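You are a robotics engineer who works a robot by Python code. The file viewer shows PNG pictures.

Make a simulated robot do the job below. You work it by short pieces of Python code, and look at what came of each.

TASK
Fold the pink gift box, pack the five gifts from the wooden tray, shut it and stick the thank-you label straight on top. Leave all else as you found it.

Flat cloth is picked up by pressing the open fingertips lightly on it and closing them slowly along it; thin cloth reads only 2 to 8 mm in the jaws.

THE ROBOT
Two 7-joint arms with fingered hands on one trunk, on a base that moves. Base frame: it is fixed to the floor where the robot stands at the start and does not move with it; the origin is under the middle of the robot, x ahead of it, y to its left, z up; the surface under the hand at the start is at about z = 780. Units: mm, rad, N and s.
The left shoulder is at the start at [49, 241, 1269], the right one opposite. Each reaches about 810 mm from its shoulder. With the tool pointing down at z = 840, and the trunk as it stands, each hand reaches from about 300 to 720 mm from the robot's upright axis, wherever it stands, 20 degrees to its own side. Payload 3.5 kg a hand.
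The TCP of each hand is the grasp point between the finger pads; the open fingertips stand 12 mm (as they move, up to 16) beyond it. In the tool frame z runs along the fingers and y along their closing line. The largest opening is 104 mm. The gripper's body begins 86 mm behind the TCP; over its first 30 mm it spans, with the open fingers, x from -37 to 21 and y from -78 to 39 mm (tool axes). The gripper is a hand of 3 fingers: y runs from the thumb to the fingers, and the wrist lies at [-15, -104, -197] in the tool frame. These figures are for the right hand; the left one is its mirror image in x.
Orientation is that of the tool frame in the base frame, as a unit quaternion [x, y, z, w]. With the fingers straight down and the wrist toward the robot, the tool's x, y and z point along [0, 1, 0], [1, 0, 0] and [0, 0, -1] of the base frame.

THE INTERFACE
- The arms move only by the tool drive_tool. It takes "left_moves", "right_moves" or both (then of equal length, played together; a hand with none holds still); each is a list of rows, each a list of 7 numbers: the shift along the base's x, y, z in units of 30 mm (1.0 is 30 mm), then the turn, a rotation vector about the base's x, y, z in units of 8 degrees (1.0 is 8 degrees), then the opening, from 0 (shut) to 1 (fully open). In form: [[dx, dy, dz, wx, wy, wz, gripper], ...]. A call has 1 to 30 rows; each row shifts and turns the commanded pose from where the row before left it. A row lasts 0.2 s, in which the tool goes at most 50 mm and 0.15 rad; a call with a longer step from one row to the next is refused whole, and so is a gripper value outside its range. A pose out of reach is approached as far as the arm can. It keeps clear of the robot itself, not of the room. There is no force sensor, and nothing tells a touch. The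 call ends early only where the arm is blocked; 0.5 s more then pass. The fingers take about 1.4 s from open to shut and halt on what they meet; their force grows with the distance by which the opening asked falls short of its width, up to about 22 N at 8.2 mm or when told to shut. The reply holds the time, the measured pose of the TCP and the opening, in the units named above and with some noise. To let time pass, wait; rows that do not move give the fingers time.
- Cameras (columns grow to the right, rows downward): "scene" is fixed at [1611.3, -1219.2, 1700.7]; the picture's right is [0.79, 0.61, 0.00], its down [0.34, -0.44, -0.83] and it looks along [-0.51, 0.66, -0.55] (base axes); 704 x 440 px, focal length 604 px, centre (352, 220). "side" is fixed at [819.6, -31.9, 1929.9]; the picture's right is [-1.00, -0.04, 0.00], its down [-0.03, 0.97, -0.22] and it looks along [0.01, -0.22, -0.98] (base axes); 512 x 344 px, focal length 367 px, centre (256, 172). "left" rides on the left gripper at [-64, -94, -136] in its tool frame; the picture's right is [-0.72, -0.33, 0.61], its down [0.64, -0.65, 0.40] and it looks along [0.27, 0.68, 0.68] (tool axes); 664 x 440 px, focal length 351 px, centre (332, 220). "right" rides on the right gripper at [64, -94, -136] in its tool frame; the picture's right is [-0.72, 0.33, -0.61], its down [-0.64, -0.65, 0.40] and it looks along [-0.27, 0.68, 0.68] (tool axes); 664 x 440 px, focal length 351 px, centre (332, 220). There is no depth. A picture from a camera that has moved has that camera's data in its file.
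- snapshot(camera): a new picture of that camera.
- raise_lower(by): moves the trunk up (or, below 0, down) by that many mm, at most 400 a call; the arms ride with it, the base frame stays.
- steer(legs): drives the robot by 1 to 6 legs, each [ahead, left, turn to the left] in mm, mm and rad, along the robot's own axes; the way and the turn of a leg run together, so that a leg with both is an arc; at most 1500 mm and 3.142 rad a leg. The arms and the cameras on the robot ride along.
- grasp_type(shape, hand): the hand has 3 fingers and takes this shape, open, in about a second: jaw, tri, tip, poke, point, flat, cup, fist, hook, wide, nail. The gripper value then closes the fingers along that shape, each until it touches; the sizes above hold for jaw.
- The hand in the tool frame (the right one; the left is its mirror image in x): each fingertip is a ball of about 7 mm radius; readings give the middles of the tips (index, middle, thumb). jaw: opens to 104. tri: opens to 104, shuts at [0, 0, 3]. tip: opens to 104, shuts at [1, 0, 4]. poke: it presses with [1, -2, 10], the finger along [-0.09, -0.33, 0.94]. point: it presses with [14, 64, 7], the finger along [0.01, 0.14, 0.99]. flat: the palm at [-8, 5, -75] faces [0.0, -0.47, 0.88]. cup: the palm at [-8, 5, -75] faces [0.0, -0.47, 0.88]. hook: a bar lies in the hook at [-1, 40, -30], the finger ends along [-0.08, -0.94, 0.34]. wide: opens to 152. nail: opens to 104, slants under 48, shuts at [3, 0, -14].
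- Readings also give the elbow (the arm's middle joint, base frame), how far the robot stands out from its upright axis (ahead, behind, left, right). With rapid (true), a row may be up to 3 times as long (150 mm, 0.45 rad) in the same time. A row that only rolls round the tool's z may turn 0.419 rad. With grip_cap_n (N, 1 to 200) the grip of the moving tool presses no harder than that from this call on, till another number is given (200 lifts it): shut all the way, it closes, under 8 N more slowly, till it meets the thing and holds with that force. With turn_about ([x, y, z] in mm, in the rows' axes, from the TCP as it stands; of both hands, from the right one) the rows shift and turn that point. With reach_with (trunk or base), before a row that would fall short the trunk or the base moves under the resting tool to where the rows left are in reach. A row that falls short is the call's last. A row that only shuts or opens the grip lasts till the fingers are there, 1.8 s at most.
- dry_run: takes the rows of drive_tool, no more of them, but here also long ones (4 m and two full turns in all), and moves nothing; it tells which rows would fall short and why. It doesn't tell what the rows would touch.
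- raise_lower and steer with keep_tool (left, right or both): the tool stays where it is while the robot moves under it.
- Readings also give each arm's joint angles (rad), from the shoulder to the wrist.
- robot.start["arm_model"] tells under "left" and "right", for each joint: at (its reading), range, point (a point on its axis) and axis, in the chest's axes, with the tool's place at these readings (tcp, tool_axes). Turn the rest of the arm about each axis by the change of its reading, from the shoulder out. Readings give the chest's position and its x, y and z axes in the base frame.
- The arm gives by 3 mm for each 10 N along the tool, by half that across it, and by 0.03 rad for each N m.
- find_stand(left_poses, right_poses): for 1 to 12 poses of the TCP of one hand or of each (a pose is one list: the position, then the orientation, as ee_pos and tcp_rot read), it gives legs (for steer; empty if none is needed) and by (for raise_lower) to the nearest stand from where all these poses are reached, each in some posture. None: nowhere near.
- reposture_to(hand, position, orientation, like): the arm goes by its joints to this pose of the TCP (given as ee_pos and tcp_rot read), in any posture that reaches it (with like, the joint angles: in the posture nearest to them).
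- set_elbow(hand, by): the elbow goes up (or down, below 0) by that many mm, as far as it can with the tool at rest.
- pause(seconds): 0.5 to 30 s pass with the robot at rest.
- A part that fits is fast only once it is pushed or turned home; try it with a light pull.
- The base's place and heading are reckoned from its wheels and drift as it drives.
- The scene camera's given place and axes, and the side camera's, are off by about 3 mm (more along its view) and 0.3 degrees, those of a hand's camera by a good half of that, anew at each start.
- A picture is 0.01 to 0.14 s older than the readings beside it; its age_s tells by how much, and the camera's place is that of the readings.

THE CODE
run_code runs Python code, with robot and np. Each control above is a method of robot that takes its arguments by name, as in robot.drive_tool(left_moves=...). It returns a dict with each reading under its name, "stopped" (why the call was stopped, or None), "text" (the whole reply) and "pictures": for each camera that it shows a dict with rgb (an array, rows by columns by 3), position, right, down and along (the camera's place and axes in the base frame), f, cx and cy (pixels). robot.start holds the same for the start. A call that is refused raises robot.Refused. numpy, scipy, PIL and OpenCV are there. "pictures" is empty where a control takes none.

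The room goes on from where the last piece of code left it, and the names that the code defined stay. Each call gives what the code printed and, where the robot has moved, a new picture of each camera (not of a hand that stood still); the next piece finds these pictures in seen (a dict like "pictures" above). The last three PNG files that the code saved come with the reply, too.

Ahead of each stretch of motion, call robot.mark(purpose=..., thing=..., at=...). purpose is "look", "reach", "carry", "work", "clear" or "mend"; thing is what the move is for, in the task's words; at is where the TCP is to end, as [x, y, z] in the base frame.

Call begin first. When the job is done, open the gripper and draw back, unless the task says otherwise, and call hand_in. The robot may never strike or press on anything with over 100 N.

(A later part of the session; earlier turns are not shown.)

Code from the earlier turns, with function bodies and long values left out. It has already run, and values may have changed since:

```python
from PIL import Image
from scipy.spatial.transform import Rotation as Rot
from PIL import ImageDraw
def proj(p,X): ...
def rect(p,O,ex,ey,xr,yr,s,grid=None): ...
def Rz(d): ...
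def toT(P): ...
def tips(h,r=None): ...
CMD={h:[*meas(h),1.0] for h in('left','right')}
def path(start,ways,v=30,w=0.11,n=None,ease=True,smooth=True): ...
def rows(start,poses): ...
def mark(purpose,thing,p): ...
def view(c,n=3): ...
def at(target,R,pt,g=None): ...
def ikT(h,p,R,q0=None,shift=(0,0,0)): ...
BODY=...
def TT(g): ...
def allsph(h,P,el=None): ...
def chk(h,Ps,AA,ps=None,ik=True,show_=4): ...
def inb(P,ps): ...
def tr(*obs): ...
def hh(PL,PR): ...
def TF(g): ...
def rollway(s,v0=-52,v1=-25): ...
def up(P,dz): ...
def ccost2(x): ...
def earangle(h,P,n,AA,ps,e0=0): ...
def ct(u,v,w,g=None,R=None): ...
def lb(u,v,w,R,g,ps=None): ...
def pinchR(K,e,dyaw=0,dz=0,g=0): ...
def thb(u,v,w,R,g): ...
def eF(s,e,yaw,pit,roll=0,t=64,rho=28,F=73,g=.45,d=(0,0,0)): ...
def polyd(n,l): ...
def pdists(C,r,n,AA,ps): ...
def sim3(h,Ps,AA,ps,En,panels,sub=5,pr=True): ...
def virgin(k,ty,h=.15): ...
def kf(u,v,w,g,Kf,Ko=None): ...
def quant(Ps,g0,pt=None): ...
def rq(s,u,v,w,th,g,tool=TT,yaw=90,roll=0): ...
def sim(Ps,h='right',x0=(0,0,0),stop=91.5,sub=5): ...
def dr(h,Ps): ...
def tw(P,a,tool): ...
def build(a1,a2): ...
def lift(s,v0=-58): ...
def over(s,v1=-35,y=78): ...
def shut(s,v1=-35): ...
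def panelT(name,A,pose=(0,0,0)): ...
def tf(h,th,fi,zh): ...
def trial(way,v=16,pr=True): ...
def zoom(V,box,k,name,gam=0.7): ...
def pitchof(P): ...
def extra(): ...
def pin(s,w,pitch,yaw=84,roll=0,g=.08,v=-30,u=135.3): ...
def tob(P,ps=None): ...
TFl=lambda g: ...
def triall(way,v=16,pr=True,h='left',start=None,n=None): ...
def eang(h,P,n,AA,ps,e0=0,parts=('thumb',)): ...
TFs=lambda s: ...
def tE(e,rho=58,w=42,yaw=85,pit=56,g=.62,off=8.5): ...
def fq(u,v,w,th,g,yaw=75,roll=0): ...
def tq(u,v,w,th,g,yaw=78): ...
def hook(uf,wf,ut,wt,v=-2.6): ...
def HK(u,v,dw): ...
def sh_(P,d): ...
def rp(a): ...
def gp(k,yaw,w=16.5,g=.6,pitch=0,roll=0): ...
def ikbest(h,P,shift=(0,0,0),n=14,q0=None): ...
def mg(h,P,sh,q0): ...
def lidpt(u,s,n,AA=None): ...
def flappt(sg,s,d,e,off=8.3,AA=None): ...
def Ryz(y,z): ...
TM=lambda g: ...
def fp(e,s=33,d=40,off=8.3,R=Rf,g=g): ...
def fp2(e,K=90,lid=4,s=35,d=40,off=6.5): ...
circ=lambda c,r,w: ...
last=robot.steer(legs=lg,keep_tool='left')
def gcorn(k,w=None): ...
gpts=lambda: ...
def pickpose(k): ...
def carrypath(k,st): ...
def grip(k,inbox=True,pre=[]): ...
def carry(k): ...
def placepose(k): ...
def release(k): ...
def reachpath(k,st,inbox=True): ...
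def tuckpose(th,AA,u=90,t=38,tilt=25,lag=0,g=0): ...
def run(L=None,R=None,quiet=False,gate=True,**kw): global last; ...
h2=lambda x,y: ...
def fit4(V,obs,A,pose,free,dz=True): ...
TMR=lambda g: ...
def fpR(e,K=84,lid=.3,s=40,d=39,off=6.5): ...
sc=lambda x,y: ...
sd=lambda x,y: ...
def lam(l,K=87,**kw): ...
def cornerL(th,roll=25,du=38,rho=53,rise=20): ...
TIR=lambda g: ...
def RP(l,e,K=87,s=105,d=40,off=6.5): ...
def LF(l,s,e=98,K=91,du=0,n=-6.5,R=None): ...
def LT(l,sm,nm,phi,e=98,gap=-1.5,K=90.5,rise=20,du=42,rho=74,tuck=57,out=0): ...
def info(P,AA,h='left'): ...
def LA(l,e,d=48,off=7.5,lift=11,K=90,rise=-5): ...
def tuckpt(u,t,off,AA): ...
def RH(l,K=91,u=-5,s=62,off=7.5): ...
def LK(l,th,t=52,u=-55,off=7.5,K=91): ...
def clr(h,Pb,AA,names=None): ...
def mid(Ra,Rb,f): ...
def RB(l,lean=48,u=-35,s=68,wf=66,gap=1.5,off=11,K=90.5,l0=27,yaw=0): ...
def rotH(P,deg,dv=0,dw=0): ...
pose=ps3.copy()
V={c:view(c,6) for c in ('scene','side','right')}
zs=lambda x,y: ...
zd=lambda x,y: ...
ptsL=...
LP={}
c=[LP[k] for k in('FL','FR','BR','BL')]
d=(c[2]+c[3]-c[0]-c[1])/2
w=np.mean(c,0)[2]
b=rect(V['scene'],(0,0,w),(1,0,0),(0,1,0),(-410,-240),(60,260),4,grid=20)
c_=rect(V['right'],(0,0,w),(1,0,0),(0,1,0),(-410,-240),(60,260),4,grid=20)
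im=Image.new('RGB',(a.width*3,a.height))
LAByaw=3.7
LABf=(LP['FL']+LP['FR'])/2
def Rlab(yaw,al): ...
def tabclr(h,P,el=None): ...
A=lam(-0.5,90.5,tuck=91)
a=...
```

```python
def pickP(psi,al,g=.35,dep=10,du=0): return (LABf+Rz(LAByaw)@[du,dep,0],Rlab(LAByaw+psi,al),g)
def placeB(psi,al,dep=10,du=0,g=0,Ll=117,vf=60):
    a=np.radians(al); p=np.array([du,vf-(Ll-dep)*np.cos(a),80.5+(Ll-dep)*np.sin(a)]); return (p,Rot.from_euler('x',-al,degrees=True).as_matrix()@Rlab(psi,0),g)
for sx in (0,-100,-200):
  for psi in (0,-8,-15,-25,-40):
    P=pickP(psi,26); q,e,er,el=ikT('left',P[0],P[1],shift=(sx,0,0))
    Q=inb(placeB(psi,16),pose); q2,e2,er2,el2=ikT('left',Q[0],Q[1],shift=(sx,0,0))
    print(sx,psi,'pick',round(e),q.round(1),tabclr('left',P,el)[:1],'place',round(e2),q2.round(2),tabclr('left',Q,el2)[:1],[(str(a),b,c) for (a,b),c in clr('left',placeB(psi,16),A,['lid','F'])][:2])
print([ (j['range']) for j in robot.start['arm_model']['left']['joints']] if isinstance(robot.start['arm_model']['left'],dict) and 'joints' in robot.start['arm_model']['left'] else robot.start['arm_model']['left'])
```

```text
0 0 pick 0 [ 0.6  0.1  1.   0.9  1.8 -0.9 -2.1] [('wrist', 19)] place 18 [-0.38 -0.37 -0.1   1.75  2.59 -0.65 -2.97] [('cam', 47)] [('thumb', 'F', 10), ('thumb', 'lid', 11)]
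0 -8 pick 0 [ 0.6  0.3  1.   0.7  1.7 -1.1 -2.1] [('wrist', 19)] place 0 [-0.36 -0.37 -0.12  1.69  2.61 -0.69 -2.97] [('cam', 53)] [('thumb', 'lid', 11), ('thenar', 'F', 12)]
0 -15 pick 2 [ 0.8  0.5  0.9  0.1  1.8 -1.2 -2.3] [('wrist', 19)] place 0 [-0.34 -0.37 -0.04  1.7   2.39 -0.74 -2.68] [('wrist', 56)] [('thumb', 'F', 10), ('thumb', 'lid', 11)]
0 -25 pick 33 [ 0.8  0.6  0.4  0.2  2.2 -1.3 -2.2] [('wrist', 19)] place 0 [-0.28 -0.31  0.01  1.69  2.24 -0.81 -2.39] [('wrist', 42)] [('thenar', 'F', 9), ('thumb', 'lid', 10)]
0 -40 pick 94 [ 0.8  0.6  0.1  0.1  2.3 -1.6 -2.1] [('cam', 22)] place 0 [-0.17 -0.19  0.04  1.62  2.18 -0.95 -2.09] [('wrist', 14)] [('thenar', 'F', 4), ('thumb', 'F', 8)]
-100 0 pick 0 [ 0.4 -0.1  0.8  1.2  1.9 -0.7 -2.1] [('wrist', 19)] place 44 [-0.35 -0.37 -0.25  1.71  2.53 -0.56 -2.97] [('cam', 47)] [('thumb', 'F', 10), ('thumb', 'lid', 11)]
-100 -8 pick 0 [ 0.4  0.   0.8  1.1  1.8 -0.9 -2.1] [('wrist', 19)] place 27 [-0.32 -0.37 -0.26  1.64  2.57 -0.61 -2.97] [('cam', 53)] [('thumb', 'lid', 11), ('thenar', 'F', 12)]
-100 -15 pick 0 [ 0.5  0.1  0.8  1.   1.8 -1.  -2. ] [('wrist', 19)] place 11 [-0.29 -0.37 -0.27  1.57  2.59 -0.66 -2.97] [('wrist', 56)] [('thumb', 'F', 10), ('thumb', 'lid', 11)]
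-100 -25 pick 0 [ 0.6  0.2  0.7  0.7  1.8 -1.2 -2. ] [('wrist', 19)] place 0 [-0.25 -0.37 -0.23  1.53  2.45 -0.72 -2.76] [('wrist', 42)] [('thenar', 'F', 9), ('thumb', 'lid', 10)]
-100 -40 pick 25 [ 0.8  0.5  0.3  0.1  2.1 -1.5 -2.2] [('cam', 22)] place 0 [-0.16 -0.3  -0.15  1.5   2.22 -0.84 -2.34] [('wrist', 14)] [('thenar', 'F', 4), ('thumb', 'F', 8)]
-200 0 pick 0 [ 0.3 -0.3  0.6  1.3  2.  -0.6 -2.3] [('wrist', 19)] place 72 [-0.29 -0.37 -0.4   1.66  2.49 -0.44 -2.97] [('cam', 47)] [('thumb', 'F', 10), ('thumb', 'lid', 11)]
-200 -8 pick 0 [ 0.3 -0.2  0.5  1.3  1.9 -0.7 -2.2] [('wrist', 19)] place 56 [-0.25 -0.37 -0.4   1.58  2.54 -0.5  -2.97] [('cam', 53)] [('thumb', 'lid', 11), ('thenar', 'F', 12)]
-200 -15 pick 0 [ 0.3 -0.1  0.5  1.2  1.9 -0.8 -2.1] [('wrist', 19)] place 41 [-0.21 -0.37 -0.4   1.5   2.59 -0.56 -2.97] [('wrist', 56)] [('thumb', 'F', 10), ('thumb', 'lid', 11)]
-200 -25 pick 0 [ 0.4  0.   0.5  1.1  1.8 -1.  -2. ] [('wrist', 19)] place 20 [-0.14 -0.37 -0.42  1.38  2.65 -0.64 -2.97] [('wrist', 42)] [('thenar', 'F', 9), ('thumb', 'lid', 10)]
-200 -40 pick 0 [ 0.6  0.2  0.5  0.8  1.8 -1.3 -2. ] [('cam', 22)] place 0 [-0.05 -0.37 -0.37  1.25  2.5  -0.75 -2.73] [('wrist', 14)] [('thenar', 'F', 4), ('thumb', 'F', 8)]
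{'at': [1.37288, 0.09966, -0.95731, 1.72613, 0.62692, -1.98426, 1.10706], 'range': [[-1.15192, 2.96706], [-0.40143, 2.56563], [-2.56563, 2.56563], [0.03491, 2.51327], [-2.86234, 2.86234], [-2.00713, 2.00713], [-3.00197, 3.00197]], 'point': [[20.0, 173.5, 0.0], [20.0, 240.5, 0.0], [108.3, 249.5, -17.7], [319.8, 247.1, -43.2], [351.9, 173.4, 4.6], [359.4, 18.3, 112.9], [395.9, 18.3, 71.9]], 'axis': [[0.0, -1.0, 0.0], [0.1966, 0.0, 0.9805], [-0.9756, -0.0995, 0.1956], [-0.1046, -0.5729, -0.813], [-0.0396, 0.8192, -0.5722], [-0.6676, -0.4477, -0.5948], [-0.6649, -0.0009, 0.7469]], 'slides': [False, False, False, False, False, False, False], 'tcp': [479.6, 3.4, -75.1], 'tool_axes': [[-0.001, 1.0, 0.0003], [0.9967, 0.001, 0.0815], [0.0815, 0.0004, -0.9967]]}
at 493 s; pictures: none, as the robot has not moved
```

```python
def seq(psi,al,alp=16):
    Pk=pickP(psi,al); back=Rz(LAByaw)@np.array([-8,-50,0])
    S=tuple(CMD['left'])
    w1=(np.array([-60.,-130,175]),mid(S[1],Pk[1],.35),.5)
    w2=(np.array([-240.,-30,130]),mid(S[1],Pk[1],.85),.38)
    pre=sh_(Pk,back+[0,0,3])
    go=path(S,[w1,w2,pre,Pk],v=40,w=.12)
    Q=inb(placeB(psi,alp),pose); Qa=sh_(Q,(0,0,35))
    lift=(Pk[0]+[0,-12,60],Pk[1],0)
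    ca=path((Pk[0],Pk[1],0),[lift,(np.array([-130.,0,175]),mid(Pk[1],Q[1],.5),0),Qa,Q],v=40,w=.12)
    ret=[(Q[0]+Rz(pose[2])@np.array([-6*i,-14*i,2]),Q[1],.15) for i in (1,2,3)]
    return go,ca,ret
for psi,al in((-10,27),(-13,27),(-16,28)):
    go,ca,ret=seq(psi,al); Ps=go[1::2]+[go[-1]]+ca[1::2]+[ca[-1]]+ret
    q=None; o=[]
    for P in Ps:
        q,e,er,el=ikT('left',P[0],P[1],q); o.append((round(e),round(float(q[1]),2),round(float(q[3]),2),round(float(q[4]),1),round(float(q[6]),1)))
    print(psi,al,len(go),len(ca),len(Ps),o)
    print(robot.dry_run(left_moves=rows(CMD['left'],Ps))['text'][:700])
```

```text
-10 27 16 17 21 [(0, 0.24, 1.99, 2.0, -1.4), (0, 0.17, 2.04, 2.0, -1.3), (0, 0.12, 2.0, 2.0, -1.4), (0, 0.11, 1.83, 1.9, -1.4), (0, 0.1, 1.63, 1.8, -1.6), (0, 0.15, 1.28, 1.8, -1.7), (0, 0.21, 0.94, 1.7, -1.9), (0, 0.28, 0.62, 1.6, -2.1), (0, 0.28, 0.62, 1.6, -2.1), (0, 0.18, 1.06, 1.6, -1.8), (0, 0.13, 1.3, 1.6, -1.7), (0, 0.04, 1.66, 1.8, -1.6), (0, -0.03, 1.91, 1.9, -1.7), (0, -0.15, 2.03, 2.0, -2.0), (0, -0.33, 2.02, 2.2, -2.3), (0, -0.37, 1.92, 2.4, -2.7), (0, -0.37, 1.82, 2.5, -2.8), (0, -0.37, 1.7, 2.5, -2.9), (0, -0.37, 1.74, 2.5, -2.9), (0, -0.37, 1.77, 2.5, -2.8), (0, -0.37, 1.8, 2.5, -2.8)]
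left hand would fall short: row 15, 16, 17, 18, 19, 20, 21 (row 15: the arm would meet the robot's body; short by 49.0 mm and 0.017 rad; another posture of the arm reaches the last pose; with reach_with the robot looks for a place from which the rows are in reach)
left fingertips at the last pose, as now bent (base frame): [[823.0, -489.0, 933.0], [809.0, -480.0, 932.0], [808.0, -508.0, 851.0]]
-13 27 16 17 21 [(0, 0.25, 1.98, 2.0, -1.4), (0, 0.17, 2.03, 2.0, -1.3), (0, 0.13, 1.98, 2.0, -1.4), (0, 0.12, 1.81, 1.9, -1.4), (0, 0.12, 1.59, 1.8, -1.5), (0, 0.19, 1.22, 1.8, -1.7), (0, 0.25, 0.86, 1.7, -2.0), (0, 0.35, 0.48, 1.6, -2.2), (0, 0.35, 0.48, 1.5, -2.2), (0, 0.22, 0.99, 1.5, -1.8), (0, 0.16, 1.25, 1.6, -1.7), (0, 0.05, 1.62, 1.7, -1.6), (0, -0.01, 1.89, 1.9, -1.6), (0, -0.12, 2.02, 2.0, -1.9), (0, -0.28, 2.02, 2.1, -2.3), (0, -0.37, 1.92, 2.3, -2.6), (0, -0.37, 1.82, 2.4, -2.7), (0, -0.37, 1.7, 2.5, -2.8), (0, -0.37, 1.74, 2.4, -2.7), (0, -0.37, 1.77, 2.4, -2.7), (0, -0.37, 1.8, 2.4, -2.7)]
left hand would fall short: row 15, 16, 17, 18, 19, 20, 21 (row 15: the arm would meet the robot's body; short by 60.0 mm and 0.017 rad; another posture of the arm reaches the last pose; with reach_with the robot looks for a place from which the rows are in reach)
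left fingertips at the last pose, as now bent (base frame): [[823.0, -490.0, 933.0], [809.0, -480.0, 932.0], [808.0, -508.0, 851.0]]
-16 28 16 17 21 [(0, 0.25, 1.98, 2.0, -1.4), (0, 0.18, 2.02, 2.0, -1.3), (0, 0.15, 1.97, 2.0, -1.4), (0, 0.15, 1.79, 1.9, -1.4), (0, 0.16, 1.57, 1.8, -1.5), (0, 0.23, 1.19, 1.8, -1.7), (0, 0.3, 0.8, 1.7, -1.9), (0, 0.46, 0.27, 1.5, -2.2), (0, 0.46, 0.27, 1.5, -2.2), (0, 0.26, 0.93, 1.5, -1.8), (0, 0.2, 1.2, 1.6, -1.6), (0, 0.07, 1.59, 1.7, -1.5), (0, 0.01, 1.87, 1.9, -1.6), (0, -0.09, 2.01, 2.0, -1.8), (0, -0.24, 2.02, 2.1, -2.2), (0, -0.36, 1.93, 2.2, -2.5), (0, -0.37, 1.82, 2.3, -2.6), (0, -0.37, 1.7, 2.4, -2.6), (0, -0.37, 1.75, 2.4, -2.6), (0, -0.37, 1.78, 2.3, -2.6), (0, -0.37, 1.81, 2.3, -2.6)]
left hand would fall short: row 16, 17, 18, 19, 20, 21 (row 16: the arm would meet the robot's body; short by 67.0 mm and 0.035 rad; another posture of the arm reaches the last pose; with reach_with the robot looks for a place from which the rows are in reach)
left fingertips at the last pose, as now bent (base frame): [[823.0, -490.0, 933.0], [810.0, -479.0, 932.0], [808.0, -508.0, 851.0]]
at 493 s; pictures: scene, side
```

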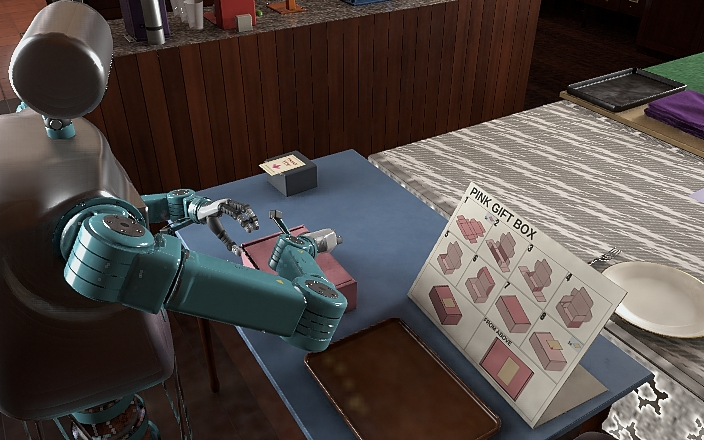

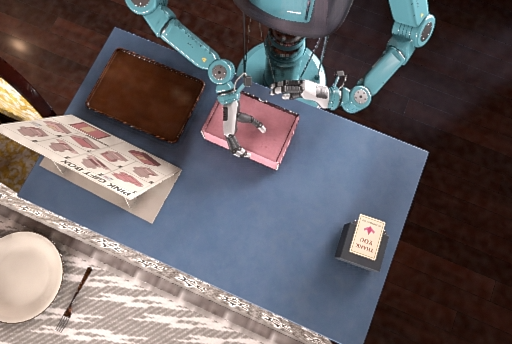

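```python
def test_shift(psi,al,sx,sy,alp=16):
    go,ca,ret=seq(psi,al,alp); Pk=go[-1]
    d=np.array([-sx,-sy,0]); Q=sh_(inb(placeB(psi,alp),pose),d)
    lift=(Pk[0]+[0,-12,60],Pk[1],0)
    ca=path((Pk[0],Pk[1],0),[lift,((lift[0]+Q[0])/2+[0,0,45],mid(Pk[1],Q[1],.5),0),sh_(Q,(0,0,35)),Q],v=40,w=.12)
    Ps=go[1::2]+[go[-1]]+ca[1::2]+[ca[-1]]+[sh_(r,d) for r in ret]+[sh_(ret[-1],d+[-20,-20,40])]
    q=None
    for P in Ps[:-4]: q,e,er,el=ikT('left',P[0],P[1],q)
    t=robot.dry_run(left_moves=rows(CMD['left'],Ps))['text']
    print(psi,al,sx,sy,q.round(2),(el-d).round(),t.split('\n')[0][:150])
for psi in (-5,-11):
    for sx,sy in((100,0),(150,0),(150,-50),(200,0),(100,-80),(200,-50)):
        test_shift(psi,27,sx,sy)
print(last['text'][-900:])
```

```text
-5 27 100 0 [-0.35 -0.37  0.16  1.8   2.39 -0.75 -2.62] [ 144. -535.  172.] left hand would fall short: row 14, 15, 16, 17, 18, 19, 20 (row 14: the arm would meet the robot's body; short by 24.0 mm and 0.017 rad; another postu
-5 27 150 0 [-0.3  -0.36  0.32  1.81  2.29 -0.81 -2.42] [ 186. -525.  165.] left hand would fall short: row 14 (row 14: the arm would meet the robot's body; short by 7.0 mm and 0.0 rad; another posture of the arm reaches the l
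-5 27 150 -50 [-0.15 -0.34  0.33  1.71  2.23 -0.76 -2.4 ] [ 181. -531.  153.] left hand would fall short: row 14 (row 14: the arm would meet the robot's body; short by 47.0 mm and 0.017 rad; another posture of the arm reaches th
-5 27 200 0 [-0.25 -0.3   0.45  1.8   2.24 -0.86 -2.27] [ 217. -514.  156.] every row is in reach
-5 27 100 -80 [-0.09 -0.37  0.22  1.62  2.31 -0.69 -2.58] [ 142. -542.  154.] left hand would fall short: row 14, 15, 16, 17, 18, 19, 20 (row 14: the arm would meet the robot's body; short by 12.0 mm and 0.0 rad; another posture
-5 27 200 -50 [-0.1  -0.28  0.45  1.69  2.19 -0.81 -2.26] [ 210. -521.  145.] every row is in reach
-11 27 100 0 [-0.32 -0.35  0.21  1.79  2.28 -0.8  -2.42] [ 136. -529.  167.] left hand would fall short: row 15 (row 15: the arm would meet the robot's body; short by 27.0 mm and 0.017 rad; another posture of the arm reaches th
-11 27 150 0 [-0.28 -0.29  0.33  1.8   2.25 -0.85 -2.28] [ 167. -522.  158.] left hand would fall short: row 15 (row 15: the arm would meet the robot's body; short by 19.0 mm and 0.017 rad; another posture of the arm reaches th
-11 27 150 -50 [-0.13 -0.28  0.34  1.69  2.2  -0.8  -2.26] [ 162. -528.  147.] every row is in reach
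-11 27 200 0 [-0.23 -0.25  0.47  1.77  2.21 -0.92 -2.15] [ 200. -509.  150.] every row is in reach
-11 27 100 -80 [-0.06 -0.33  0.25  1.61  2.21 -0.74 -2.4 ] [ 130. -537.  150.] left hand would fall short: row 15 (row 15: the arm would meet the robot's body; short by 18.0 mm and 0.017 rad; another posture of the arm reaches th
-11 27 200 -50 [-0.08 -0.22  0.47  1.66  2.15 -0.87 -2.14] [ 193. -516.  141.] every row is in reach
-501.3, 930.3]
left_tcp_rot: [0.578, 0.628, 0.322, 0.41]
left_width: 70.7
left_shape: jaw
left_fingertips: [[-6.1, 41.6, 3.3], [10.7, 42.7, 3.9], [-0.1, -42.6, 3.3]]
left_joint angles: [-0.091, 0.541, -0.204, 1.897, 2.274, -0.859, -1.595]
left_elbow: [384.5, -707.0, 957.6]
right_ee_pos: [846.6, -364.1, 878.6]
right_tcp_rot: [0.25, 0.845, 0.099, -0.462]
right_width: 73.0
right_shape: jaw
right_fingertips: [[6.3, 44.1, 4.1], [-10.9, 43.8, 4.5], [-1.1, -44.5, 2.9]]
right_joint angles: [1.141, 0.374, -1.662, 1.613, -0.028, -0.644, 2.55]
right_elbow: [1145.5, -712.3, 1065.2]
right joints allow a turn about the tool's z of: [2.443, -0.698]
trunk travel left (down, up): [-314.0, 440.0]
robot x, y, heading: [733.9, -879.6, 1.197]
stands out: [589.0, 240.0, 462.0, 386.0]
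chest position: [748.4, -842.7, 1220.2]
chest axes: [[0.361, 0.9253, -0.1159], [-0.9316, 0.3635, 0.0], [0.0422, 0.108, 0.9933]]
at 493 s; pictures: scene, side
```

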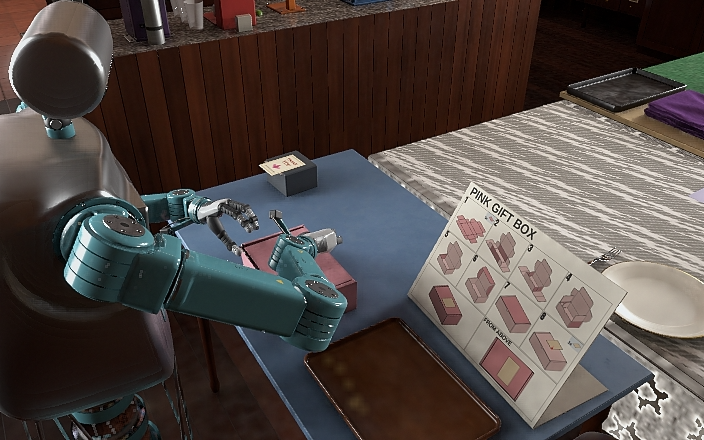

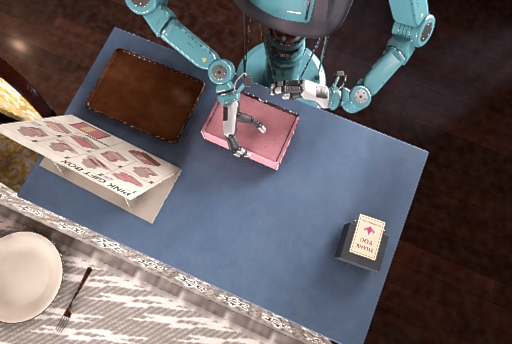

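```python
AX=toT([733.9,-879.6,780])[:2]; print(AX)
def eq(P,sx,sy,dh):
    "pose that, from the present stand, equals P seen from the shifted and turned stand"
    a=np.r_[AX,0]; M=Rz(-dh); return (M@(P[0]-a-[sx,sy,0])+a,M@P[1],P[2])
def RHold(yaw=0,lean=48,g=.72,v=52,u=0,w=89.5,roll=8):
    z=np.array([-np.sin(np.radians(lean)),0,-np.cos(np.radians(lean))]); y=np.array([0,1.,0]); R_=Rz(yaw)@Rot.from_euler('x',roll,degrees=True).as_matrix()@np.c_[np.cross(y,z),y,z]
    return at((u,v,w),R_,TT(g),g)
def test2(psi,al,sx,sy,dh,alp=16,ry=0):
    go,ca,ret=seq(psi,al,alp); Pk=go[-1]
    Q=eq(inb(placeB(psi,alp),pose),sx,sy,dh)
    lift=(Pk[0]+[0,-12,60],Pk[1],0)
    ca=path((Pk[0],Pk[1],0),[lift,((lift[0]+Q[0])/2+[0,20,45],mid(Pk[1],Q[1],.5),0),sh_(Q,(0,0,35)),Q],v=40,w=.12)
    Ps=go[1::2]+[go[-1]]+ca[1::2]+[ca[-1]]+[eq(r,sx,sy,dh) for r in ret]+[eq(sh_(ret[-1],[-20,-20,40]),sx,sy,dh)]
    q=None
    for P in Ps[:-4]: q,e,er,el=ikT('left',P[0],P[1],q)
    t=robot.dry_run(left_moves=rows(CMD['left'],Ps))['text']
    H=eq(inb(RHold(ry),pose),sx,sy,dh); Rr=path(tuple(CMD['right']),[sh_(H,(0,0,60)),H],v=40); q2=None
    for P in Rr: q2,e2,er2,el2=ikT('right',P[0],P[1],q2)
    t2=robot.dry_run(right_moves=rows(CMD['right'],Rr))['text']
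    print(psi,al,sx,sy,dh,q.round(2),t.split('\n')[0][:95],'| R',round(e2),q2.round(1),t2.split('\n')[0][:60],hh(inb(placeB(psi,alp),pose),inb(RHold(ry),pose))[0])
for psi in (-5,-10):
    for sx,sy,dh in((120,0,15),(160,0,15),(160,-20,10),(200,0,10),(200,0,18),(100,0,25),(150,0,25)):
        test2(psi,27,sx,sy,dh)
```

```text
[ 179.21 -491.1 ]
-5 27 120 0 15 [-0.22 -0.34  0.02  1.66  2.21 -0.75 -2.48] left hand would fall short: row 16 (row 16: the arm would meet the robot's body; short by 45.0  | R 0 [ 0.6  0.2 -0.8  1.5  0.  -0.7  1.5] every row is in reach 64
-5 27 160 0 15 [-0.17 -0.29  0.1   1.67  2.19 -0.77 -2.37] every row is in reach | R 0 [ 0.7  0.1 -0.9  1.4 -0.1 -0.7  1.6] every row is in reach 64
-5 27 160 -20 10 [-0.16 -0.3   0.18  1.68  2.2  -0.76 -2.38] every row is in reach | R 0 [ 0.8  0.1 -1.   1.2  0.  -0.6  1.6] every row is in reach 64
-5 27 200 0 10 [-0.17 -0.26  0.27  1.71  2.18 -0.82 -2.27] every row is in reach | R 0 [ 0.8 -0.  -1.   1.1 -0.1 -0.6  1.7] every row is in reach 64
-5 27 200 0 18 [-0.1  -0.24  0.14  1.63  2.14 -0.8  -2.27] every row is in reach | R 0 [ 0.7  0.1 -0.9  1.3 -0.1 -0.7  1.7] every row is in reach 64
-5 27 100 0 25 [-0.15 -0.35 -0.15  1.54  2.19 -0.73 -2.52] left hand would fall short: row 16, 17, 18, 19, 20, 21, 22 (row 16: the arm would meet the robo | R 0 [ 0.3  0.3 -0.5  1.8  0.  -0.8  1.4] every row is in reach 64
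-5 27 150 0 25 [-0.1  -0.29 -0.06  1.55  2.15 -0.75 -2.39] every row is in reach | R 0 [ 0.5  0.3 -0.6  1.7 -0.1 -0.8  1.5] every row is in reach 64
-10 27 120 0 15 [-0.19 -0.28  0.02  1.66  2.18 -0.77 -2.36] left hand would fall short: row 16 (row 16: the arm would meet the robot's body; short by 11.0  | R 0 [ 0.6  0.2 -0.8  1.5  0.  -0.7  1.5] every row is in reach 65
-10 27 160 0 15 [-0.15 -0.24  0.11  1.66  2.16 -0.81 -2.26] every row is in reach | R 0 [ 0.7  0.1 -0.9  1.4 -0.1 -0.7  1.6] every row is in reach 65
-10 27 160 -20 10 [-0.13 -0.25  0.19  1.66  2.17 -0.8  -2.26] every row is in reach | R 0 [ 0.8  0.1 -1.   1.2  0.  -0.6  1.6] every row is in reach 65
-10 27 200 0 10 [-0.15 -0.21  0.28  1.69  2.16 -0.87 -2.16] every row is in reach | R 0 [ 0.8 -0.  -1.   1.1 -0.1 -0.6  1.7] every row is in reach 65
-10 27 200 0 18 [-0.07 -0.19  0.15  1.6   2.12 -0.85 -2.16] every row is in reach | R 0 [ 0.7  0.1 -0.9  1.3 -0.1 -0.7  1.7] every row is in reach 65
-10 27 100 0 25 [-0.12 -0.3  -0.15  1.53  2.16 -0.75 -2.4 ] left hand would fall short: row 17, 18, 19, 20, 21, 22 (row 17: the arm would meet the robot's  | R 0 [ 0.3  0.3 -0.5  1.8  0.  -0.8  1.4] every row is in reach 65
-10 27 150 0 25 [-0.06 -0.24 -0.06  1.53  2.13 -0.78 -2.28] every row is in reach | R 0 [ 0.5  0.3 -0.6  1.7 -0.1 -0.8  1.5] every row is in reach 65
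at 493 s; pictures: scene, side
```

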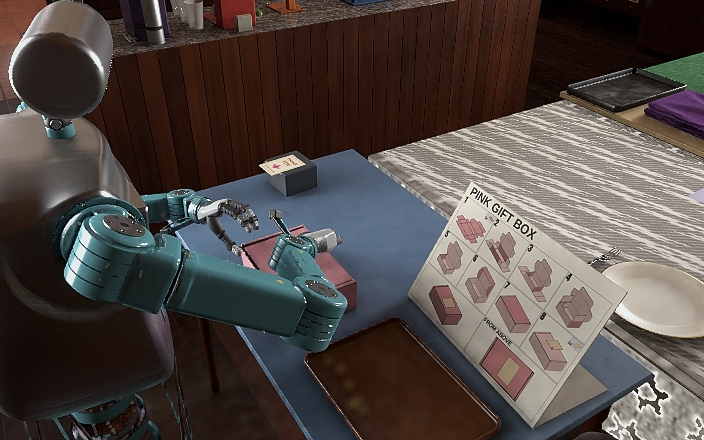

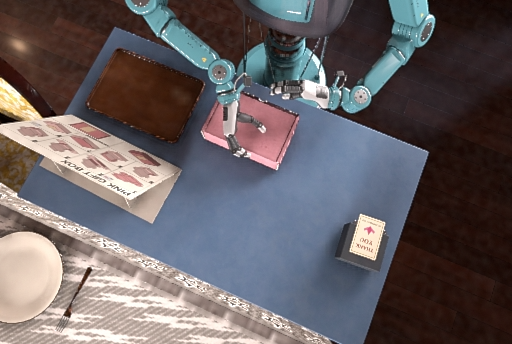

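```python
psi,al=-6,26
Pk=pickP(psi,al,g=.36,dep=12); S=tuple(CMD['left'])
pre=sh_(Pk,Rz(LAByaw)@np.array([0,-42,0]))
w1=(np.array([-60.,-125,170]),mid(S[1],Pk[1],.35),.52)
w2=(np.array([-235.,-35,125]),mid(S[1],Pk[1],.85),.36)
L=quant(path(S,[w1,w2,pre],v=38,w=.115),S[2])
print([round(float(p[2]),2) for p in L])
chk('left',L,A); print(dr('left',L))
print(min(tabclr('left',P)[0][1] for P in L))
R1=tuple(CMD['right']); R=path(R1,[sh_(R1,(10,8,35)),sh_(R1,(60,25,75))],v=20)
chk('right',R,A); print(dr('right',R))
```

```text
[0.68, 0.62, 0.62, 0.55, 0.55, 0.48, 0.48, 0.42, 0.42, 0.37, 0.37, 0.37, 0.37, 0.37, 0.37]
 chk left 15 ikerr 0 [('fing', 'label', 13, '@14'), ('wrist', 'table', 20, '@14'), ('cam', 'table', 23, '@14'), ('thumb', 'label', 27, '@14'), ('fore', 'table', 28, '@14')]
every row is in reach
19
 chk right 6 ikerr 0 [('fing', 'K', 19, '@0'), ('fing', 'lid', 24, '@0'), ('thumb', 'lid', 26, '@0')]
every row is in reach
at 493 s; pictures: scene, side
```

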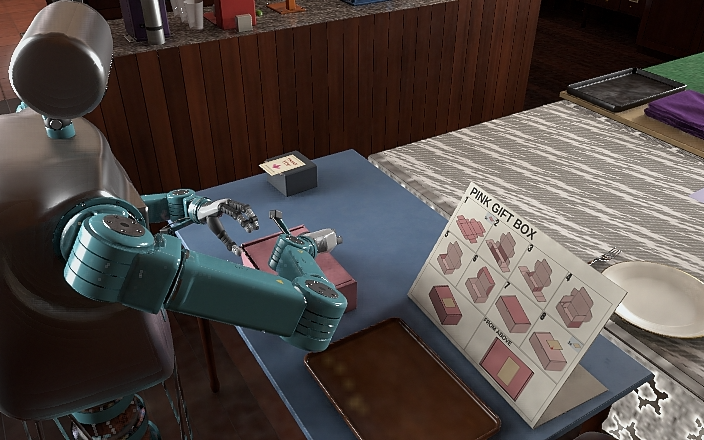

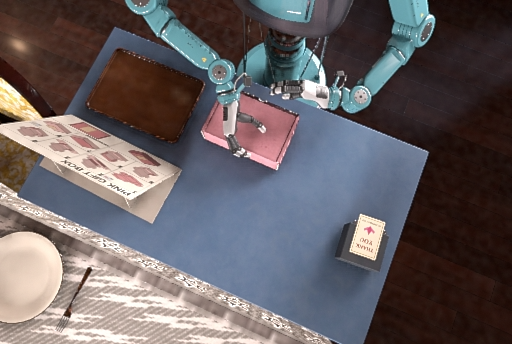

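```python
pre=sh_(Pk,Rz(LAByaw)@np.array([0,-42,8]))
L=quant(path(S,[w1,w2,pre],v=38,w=.115),S[2])
mark('reach','thank-you label',L[-1][0])
ok=run(L=L,R=R)
V={c:view(c,3) for c in ('scene','side','left','right')}
def drawpts(p,Xs,box,k,name,lines=()):
    im=Image.fromarray(p['rgb']).crop(box); im=im.resize((im.width*k,im.height*k),Image.BICUBIC); d=ImageDraw.Draw(im,'RGBA')
    for X in Xs:
        q=(proj(p,X)-box[:2])*k; d.ellipse([q[0]-3,q[1]-3,q[0]+3,q[1]+3],outline=(255,255,0))
    for ln in lines:
        q=(proj(p,np.array(ln))-box[:2])*k; d.line([tuple(x) for x in q],fill=(0,255,0,160))
    if name: im.save(name)
    return im
lab=[LP[k] for k in('FL','FR','BR','BL','FL')]; blk=[[LP[k] for k in('blkFL','blkFR','blkBR')],[LP[k] for k in('blkFR','botFR','botBR')]]
drawpts(V['left'],tips('left'),(0,0,664,440),2,'l.png',[lab]+blk)
a=drawpts(V['scene'],tips('left'),(150,120,340,250),5,None,[lab]); b=drawpts(V['side'],tips('left'),(320,110,450,280),5,None,[lab])
im=Image.new('RGB',(a.width+b.width,max(a.height,b.height))); im.paste(a,(0,0)); im.paste(b,(a.width,0)); im.save('a.png')
```

```text
left p [-314.8   65.    83.2] err [ 0.3 -1.5  1.4] rot [-0.   0.3  0.4] w 38.2 q [ 0.25  0.37  0.46  1.04  2.41 -0.76 -2.16]
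   tips [[-308.2, 80.1, 104.8], [-324.8, 80.1, 104.9], [-315.0, 56.5, 58.3]] tool [[-5.9, 26.2, 4.3], [10.6, 25.9, 3.8], [-0.2, -26.1, 3.3]] elb [-184. -374.  166.]
right p [151.5  52.1 175.8] err [ 0.8 -2.6  1.3] rot [-0.5 -0.4 -0.3] w 72.6 q [ 1.38  0.58 -1.72  1.8   0.21 -0.61  2.49]
   tips [[151.7, 96.8, 176.0], [160.6, 94.1, 161.5], [142.2, 7.4, 177.5]] tool [[6.3, 44.1, 4.1], [-10.9, 43.8, 4.5], [0.2, -45.6, 2.4]] elb [ 560. -173.  355.]
at 496 s; pictures: scene, right, left, side, l.png, a.png
```

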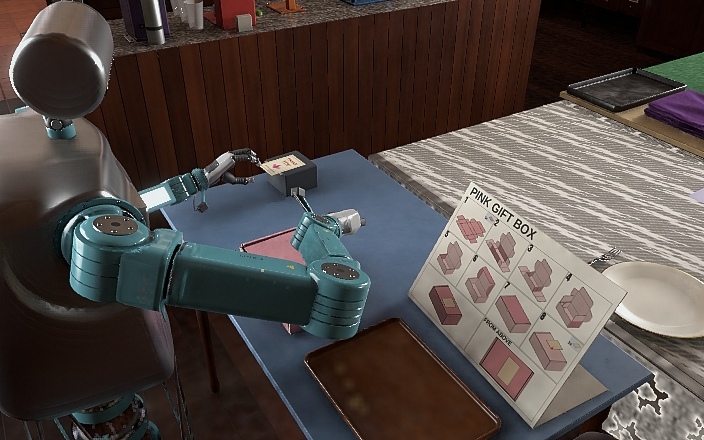

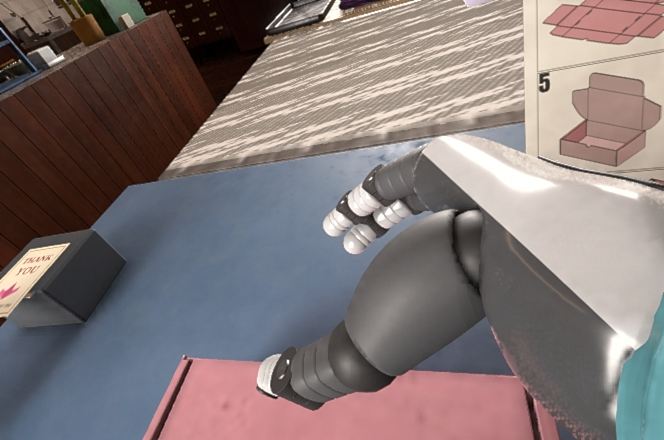

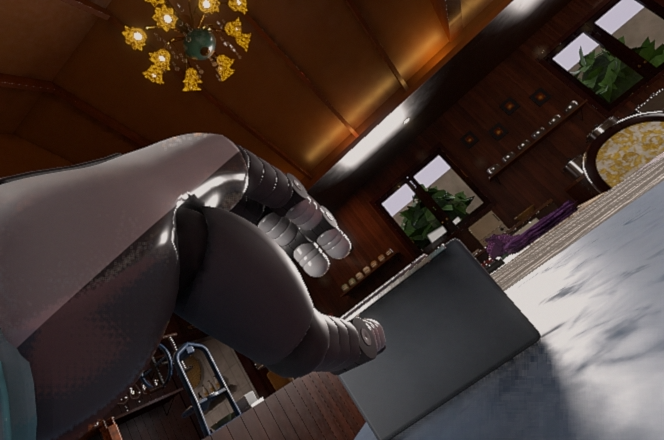

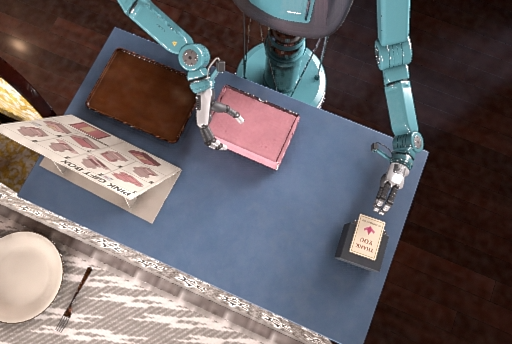

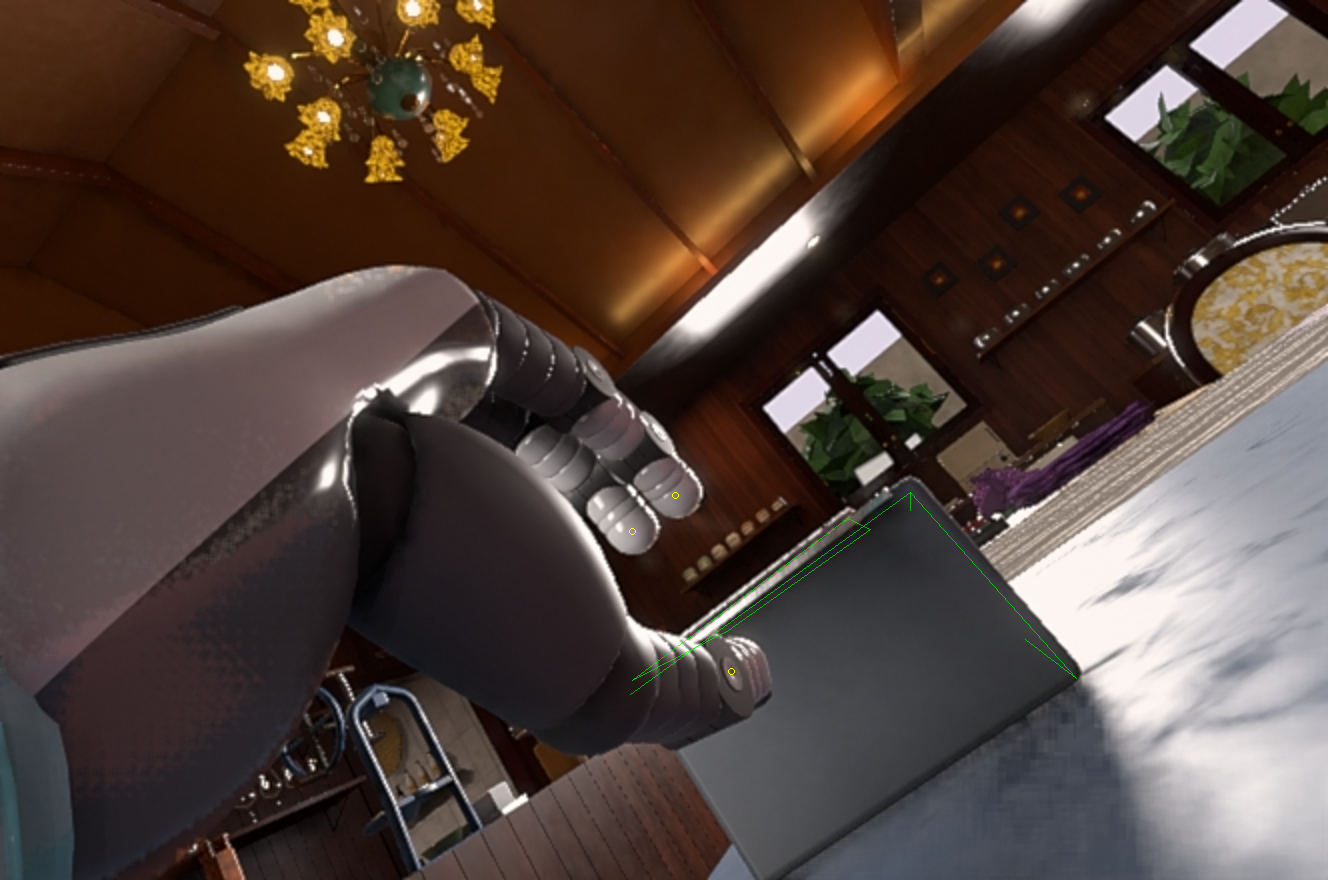

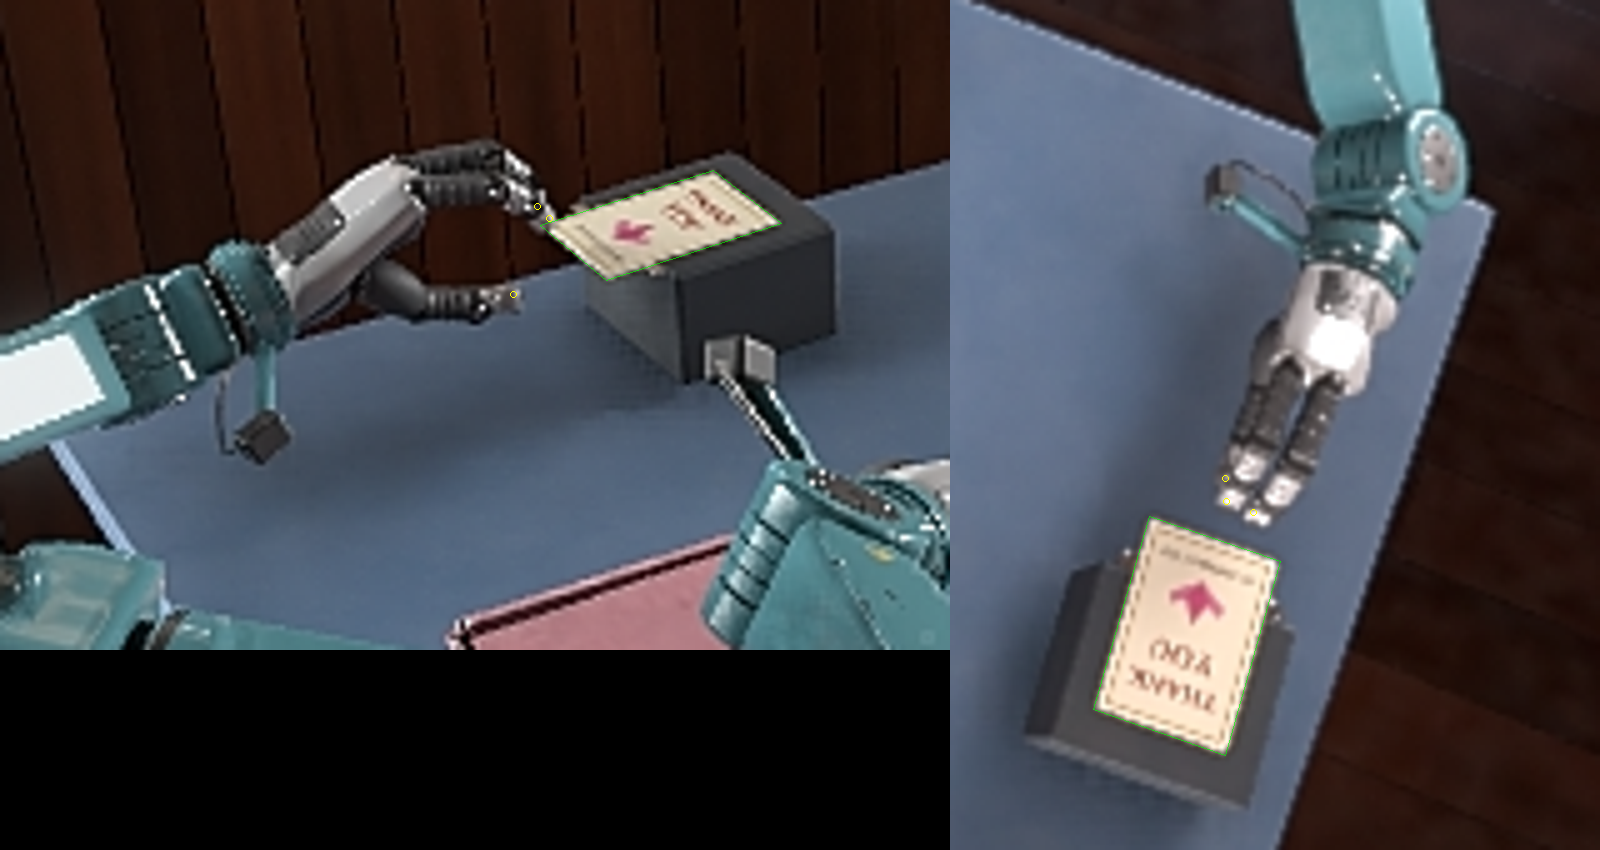

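```python
zoom(V['left'],(330,225,480,335),8,'z1.png',gam=.6)
p=V['left']; print(p['position'].round(1))
for w in (74,76,78):
    print(w,[((proj(p,np.r_[LP[k][:2],w])-[330,225])*8).round() for k in('FL','FR','lipR')])
```

```text
[-255.  -101.6   55.9]
74 [array([-113.,  918.]), array([742., 265.]), array([859., 211.])]
76 [array([-128.,  895.]), array([723., 242.]), array([842., 191.])]
78 [array([-142.,  872.]), array([705., 219.]), array([825., 171.])]
at 496 s; pictures: z1.png
```

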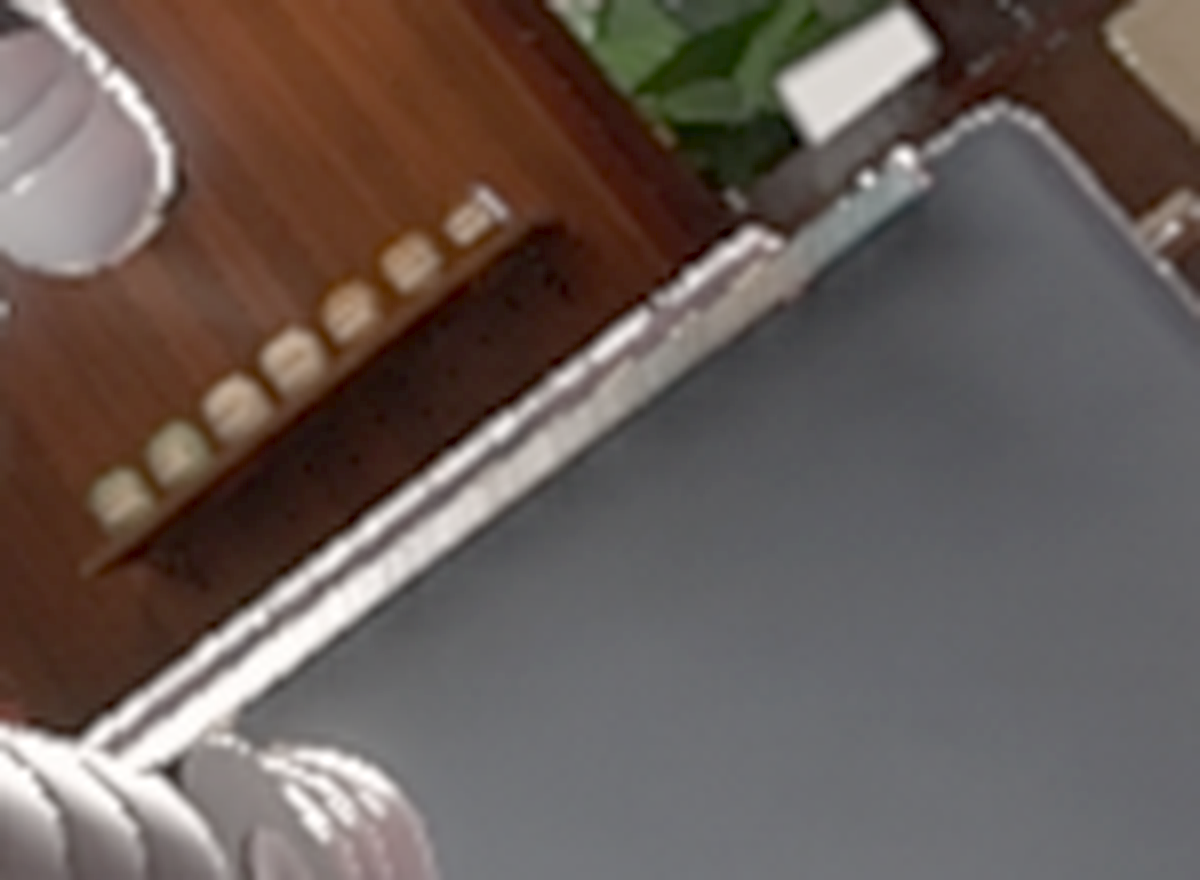

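```python
g0=CMD['left'][2]
Pk=pickP(psi,al,g=g0,dep=12,du=-1); Pk=(np.r_[Pk[0][:2],75.8],Pk[1],g0)
S=tuple(CMD['left'])
L=[(S[0]+(Pk[0]-S[0])*f+[0,0,dz],Pk[1],g0) for f,dz in((.4,-2),(.8,-1),(1,0))]+[(Pk[0],Pk[1],0.0)]
mark('reach','thank-you label',Pk[0])
ok=run(L=L)
V={c:view(c,3) for c in ('scene','side','left')}
drawpts(V['left'],tips('left'),(200,150,520,420),4,'l.png',[lab])
a=drawpts(V['scene'],tips('left'),(200,125,330,215),8,None,[lab]); b=drawpts(V['side'],tips('left'),(330,170,420,280),8,None,[lab])
im=Image.new('RGB',(a.width+b.width,max(a.height,b.height))); im.paste(a,(0,0)); im.paste(b,(a.width,0)); im.save('a.png')
```

```text
left p [-316.6  106.1   78. ] err [ 2.2 -2.3  2.2] rot [-0.   0.4  0.3] w 0.1 q [ 0.45  0.38  0.44  0.76  2.38 -0.83 -2.24]
   tips [[-310.6, 112.2, 82.1], [-327.3, 112.9, 81.9], [-316.8, 105.1, 69.4]] tool [[-5.8, 6.5, 3.9], [10.9, 6.3, 4.1], [0.1, -8.2, 2.9]] elb [-186. -319.  185.]
at 499 s; pictures: scene, left, side, l.png, a.png
```

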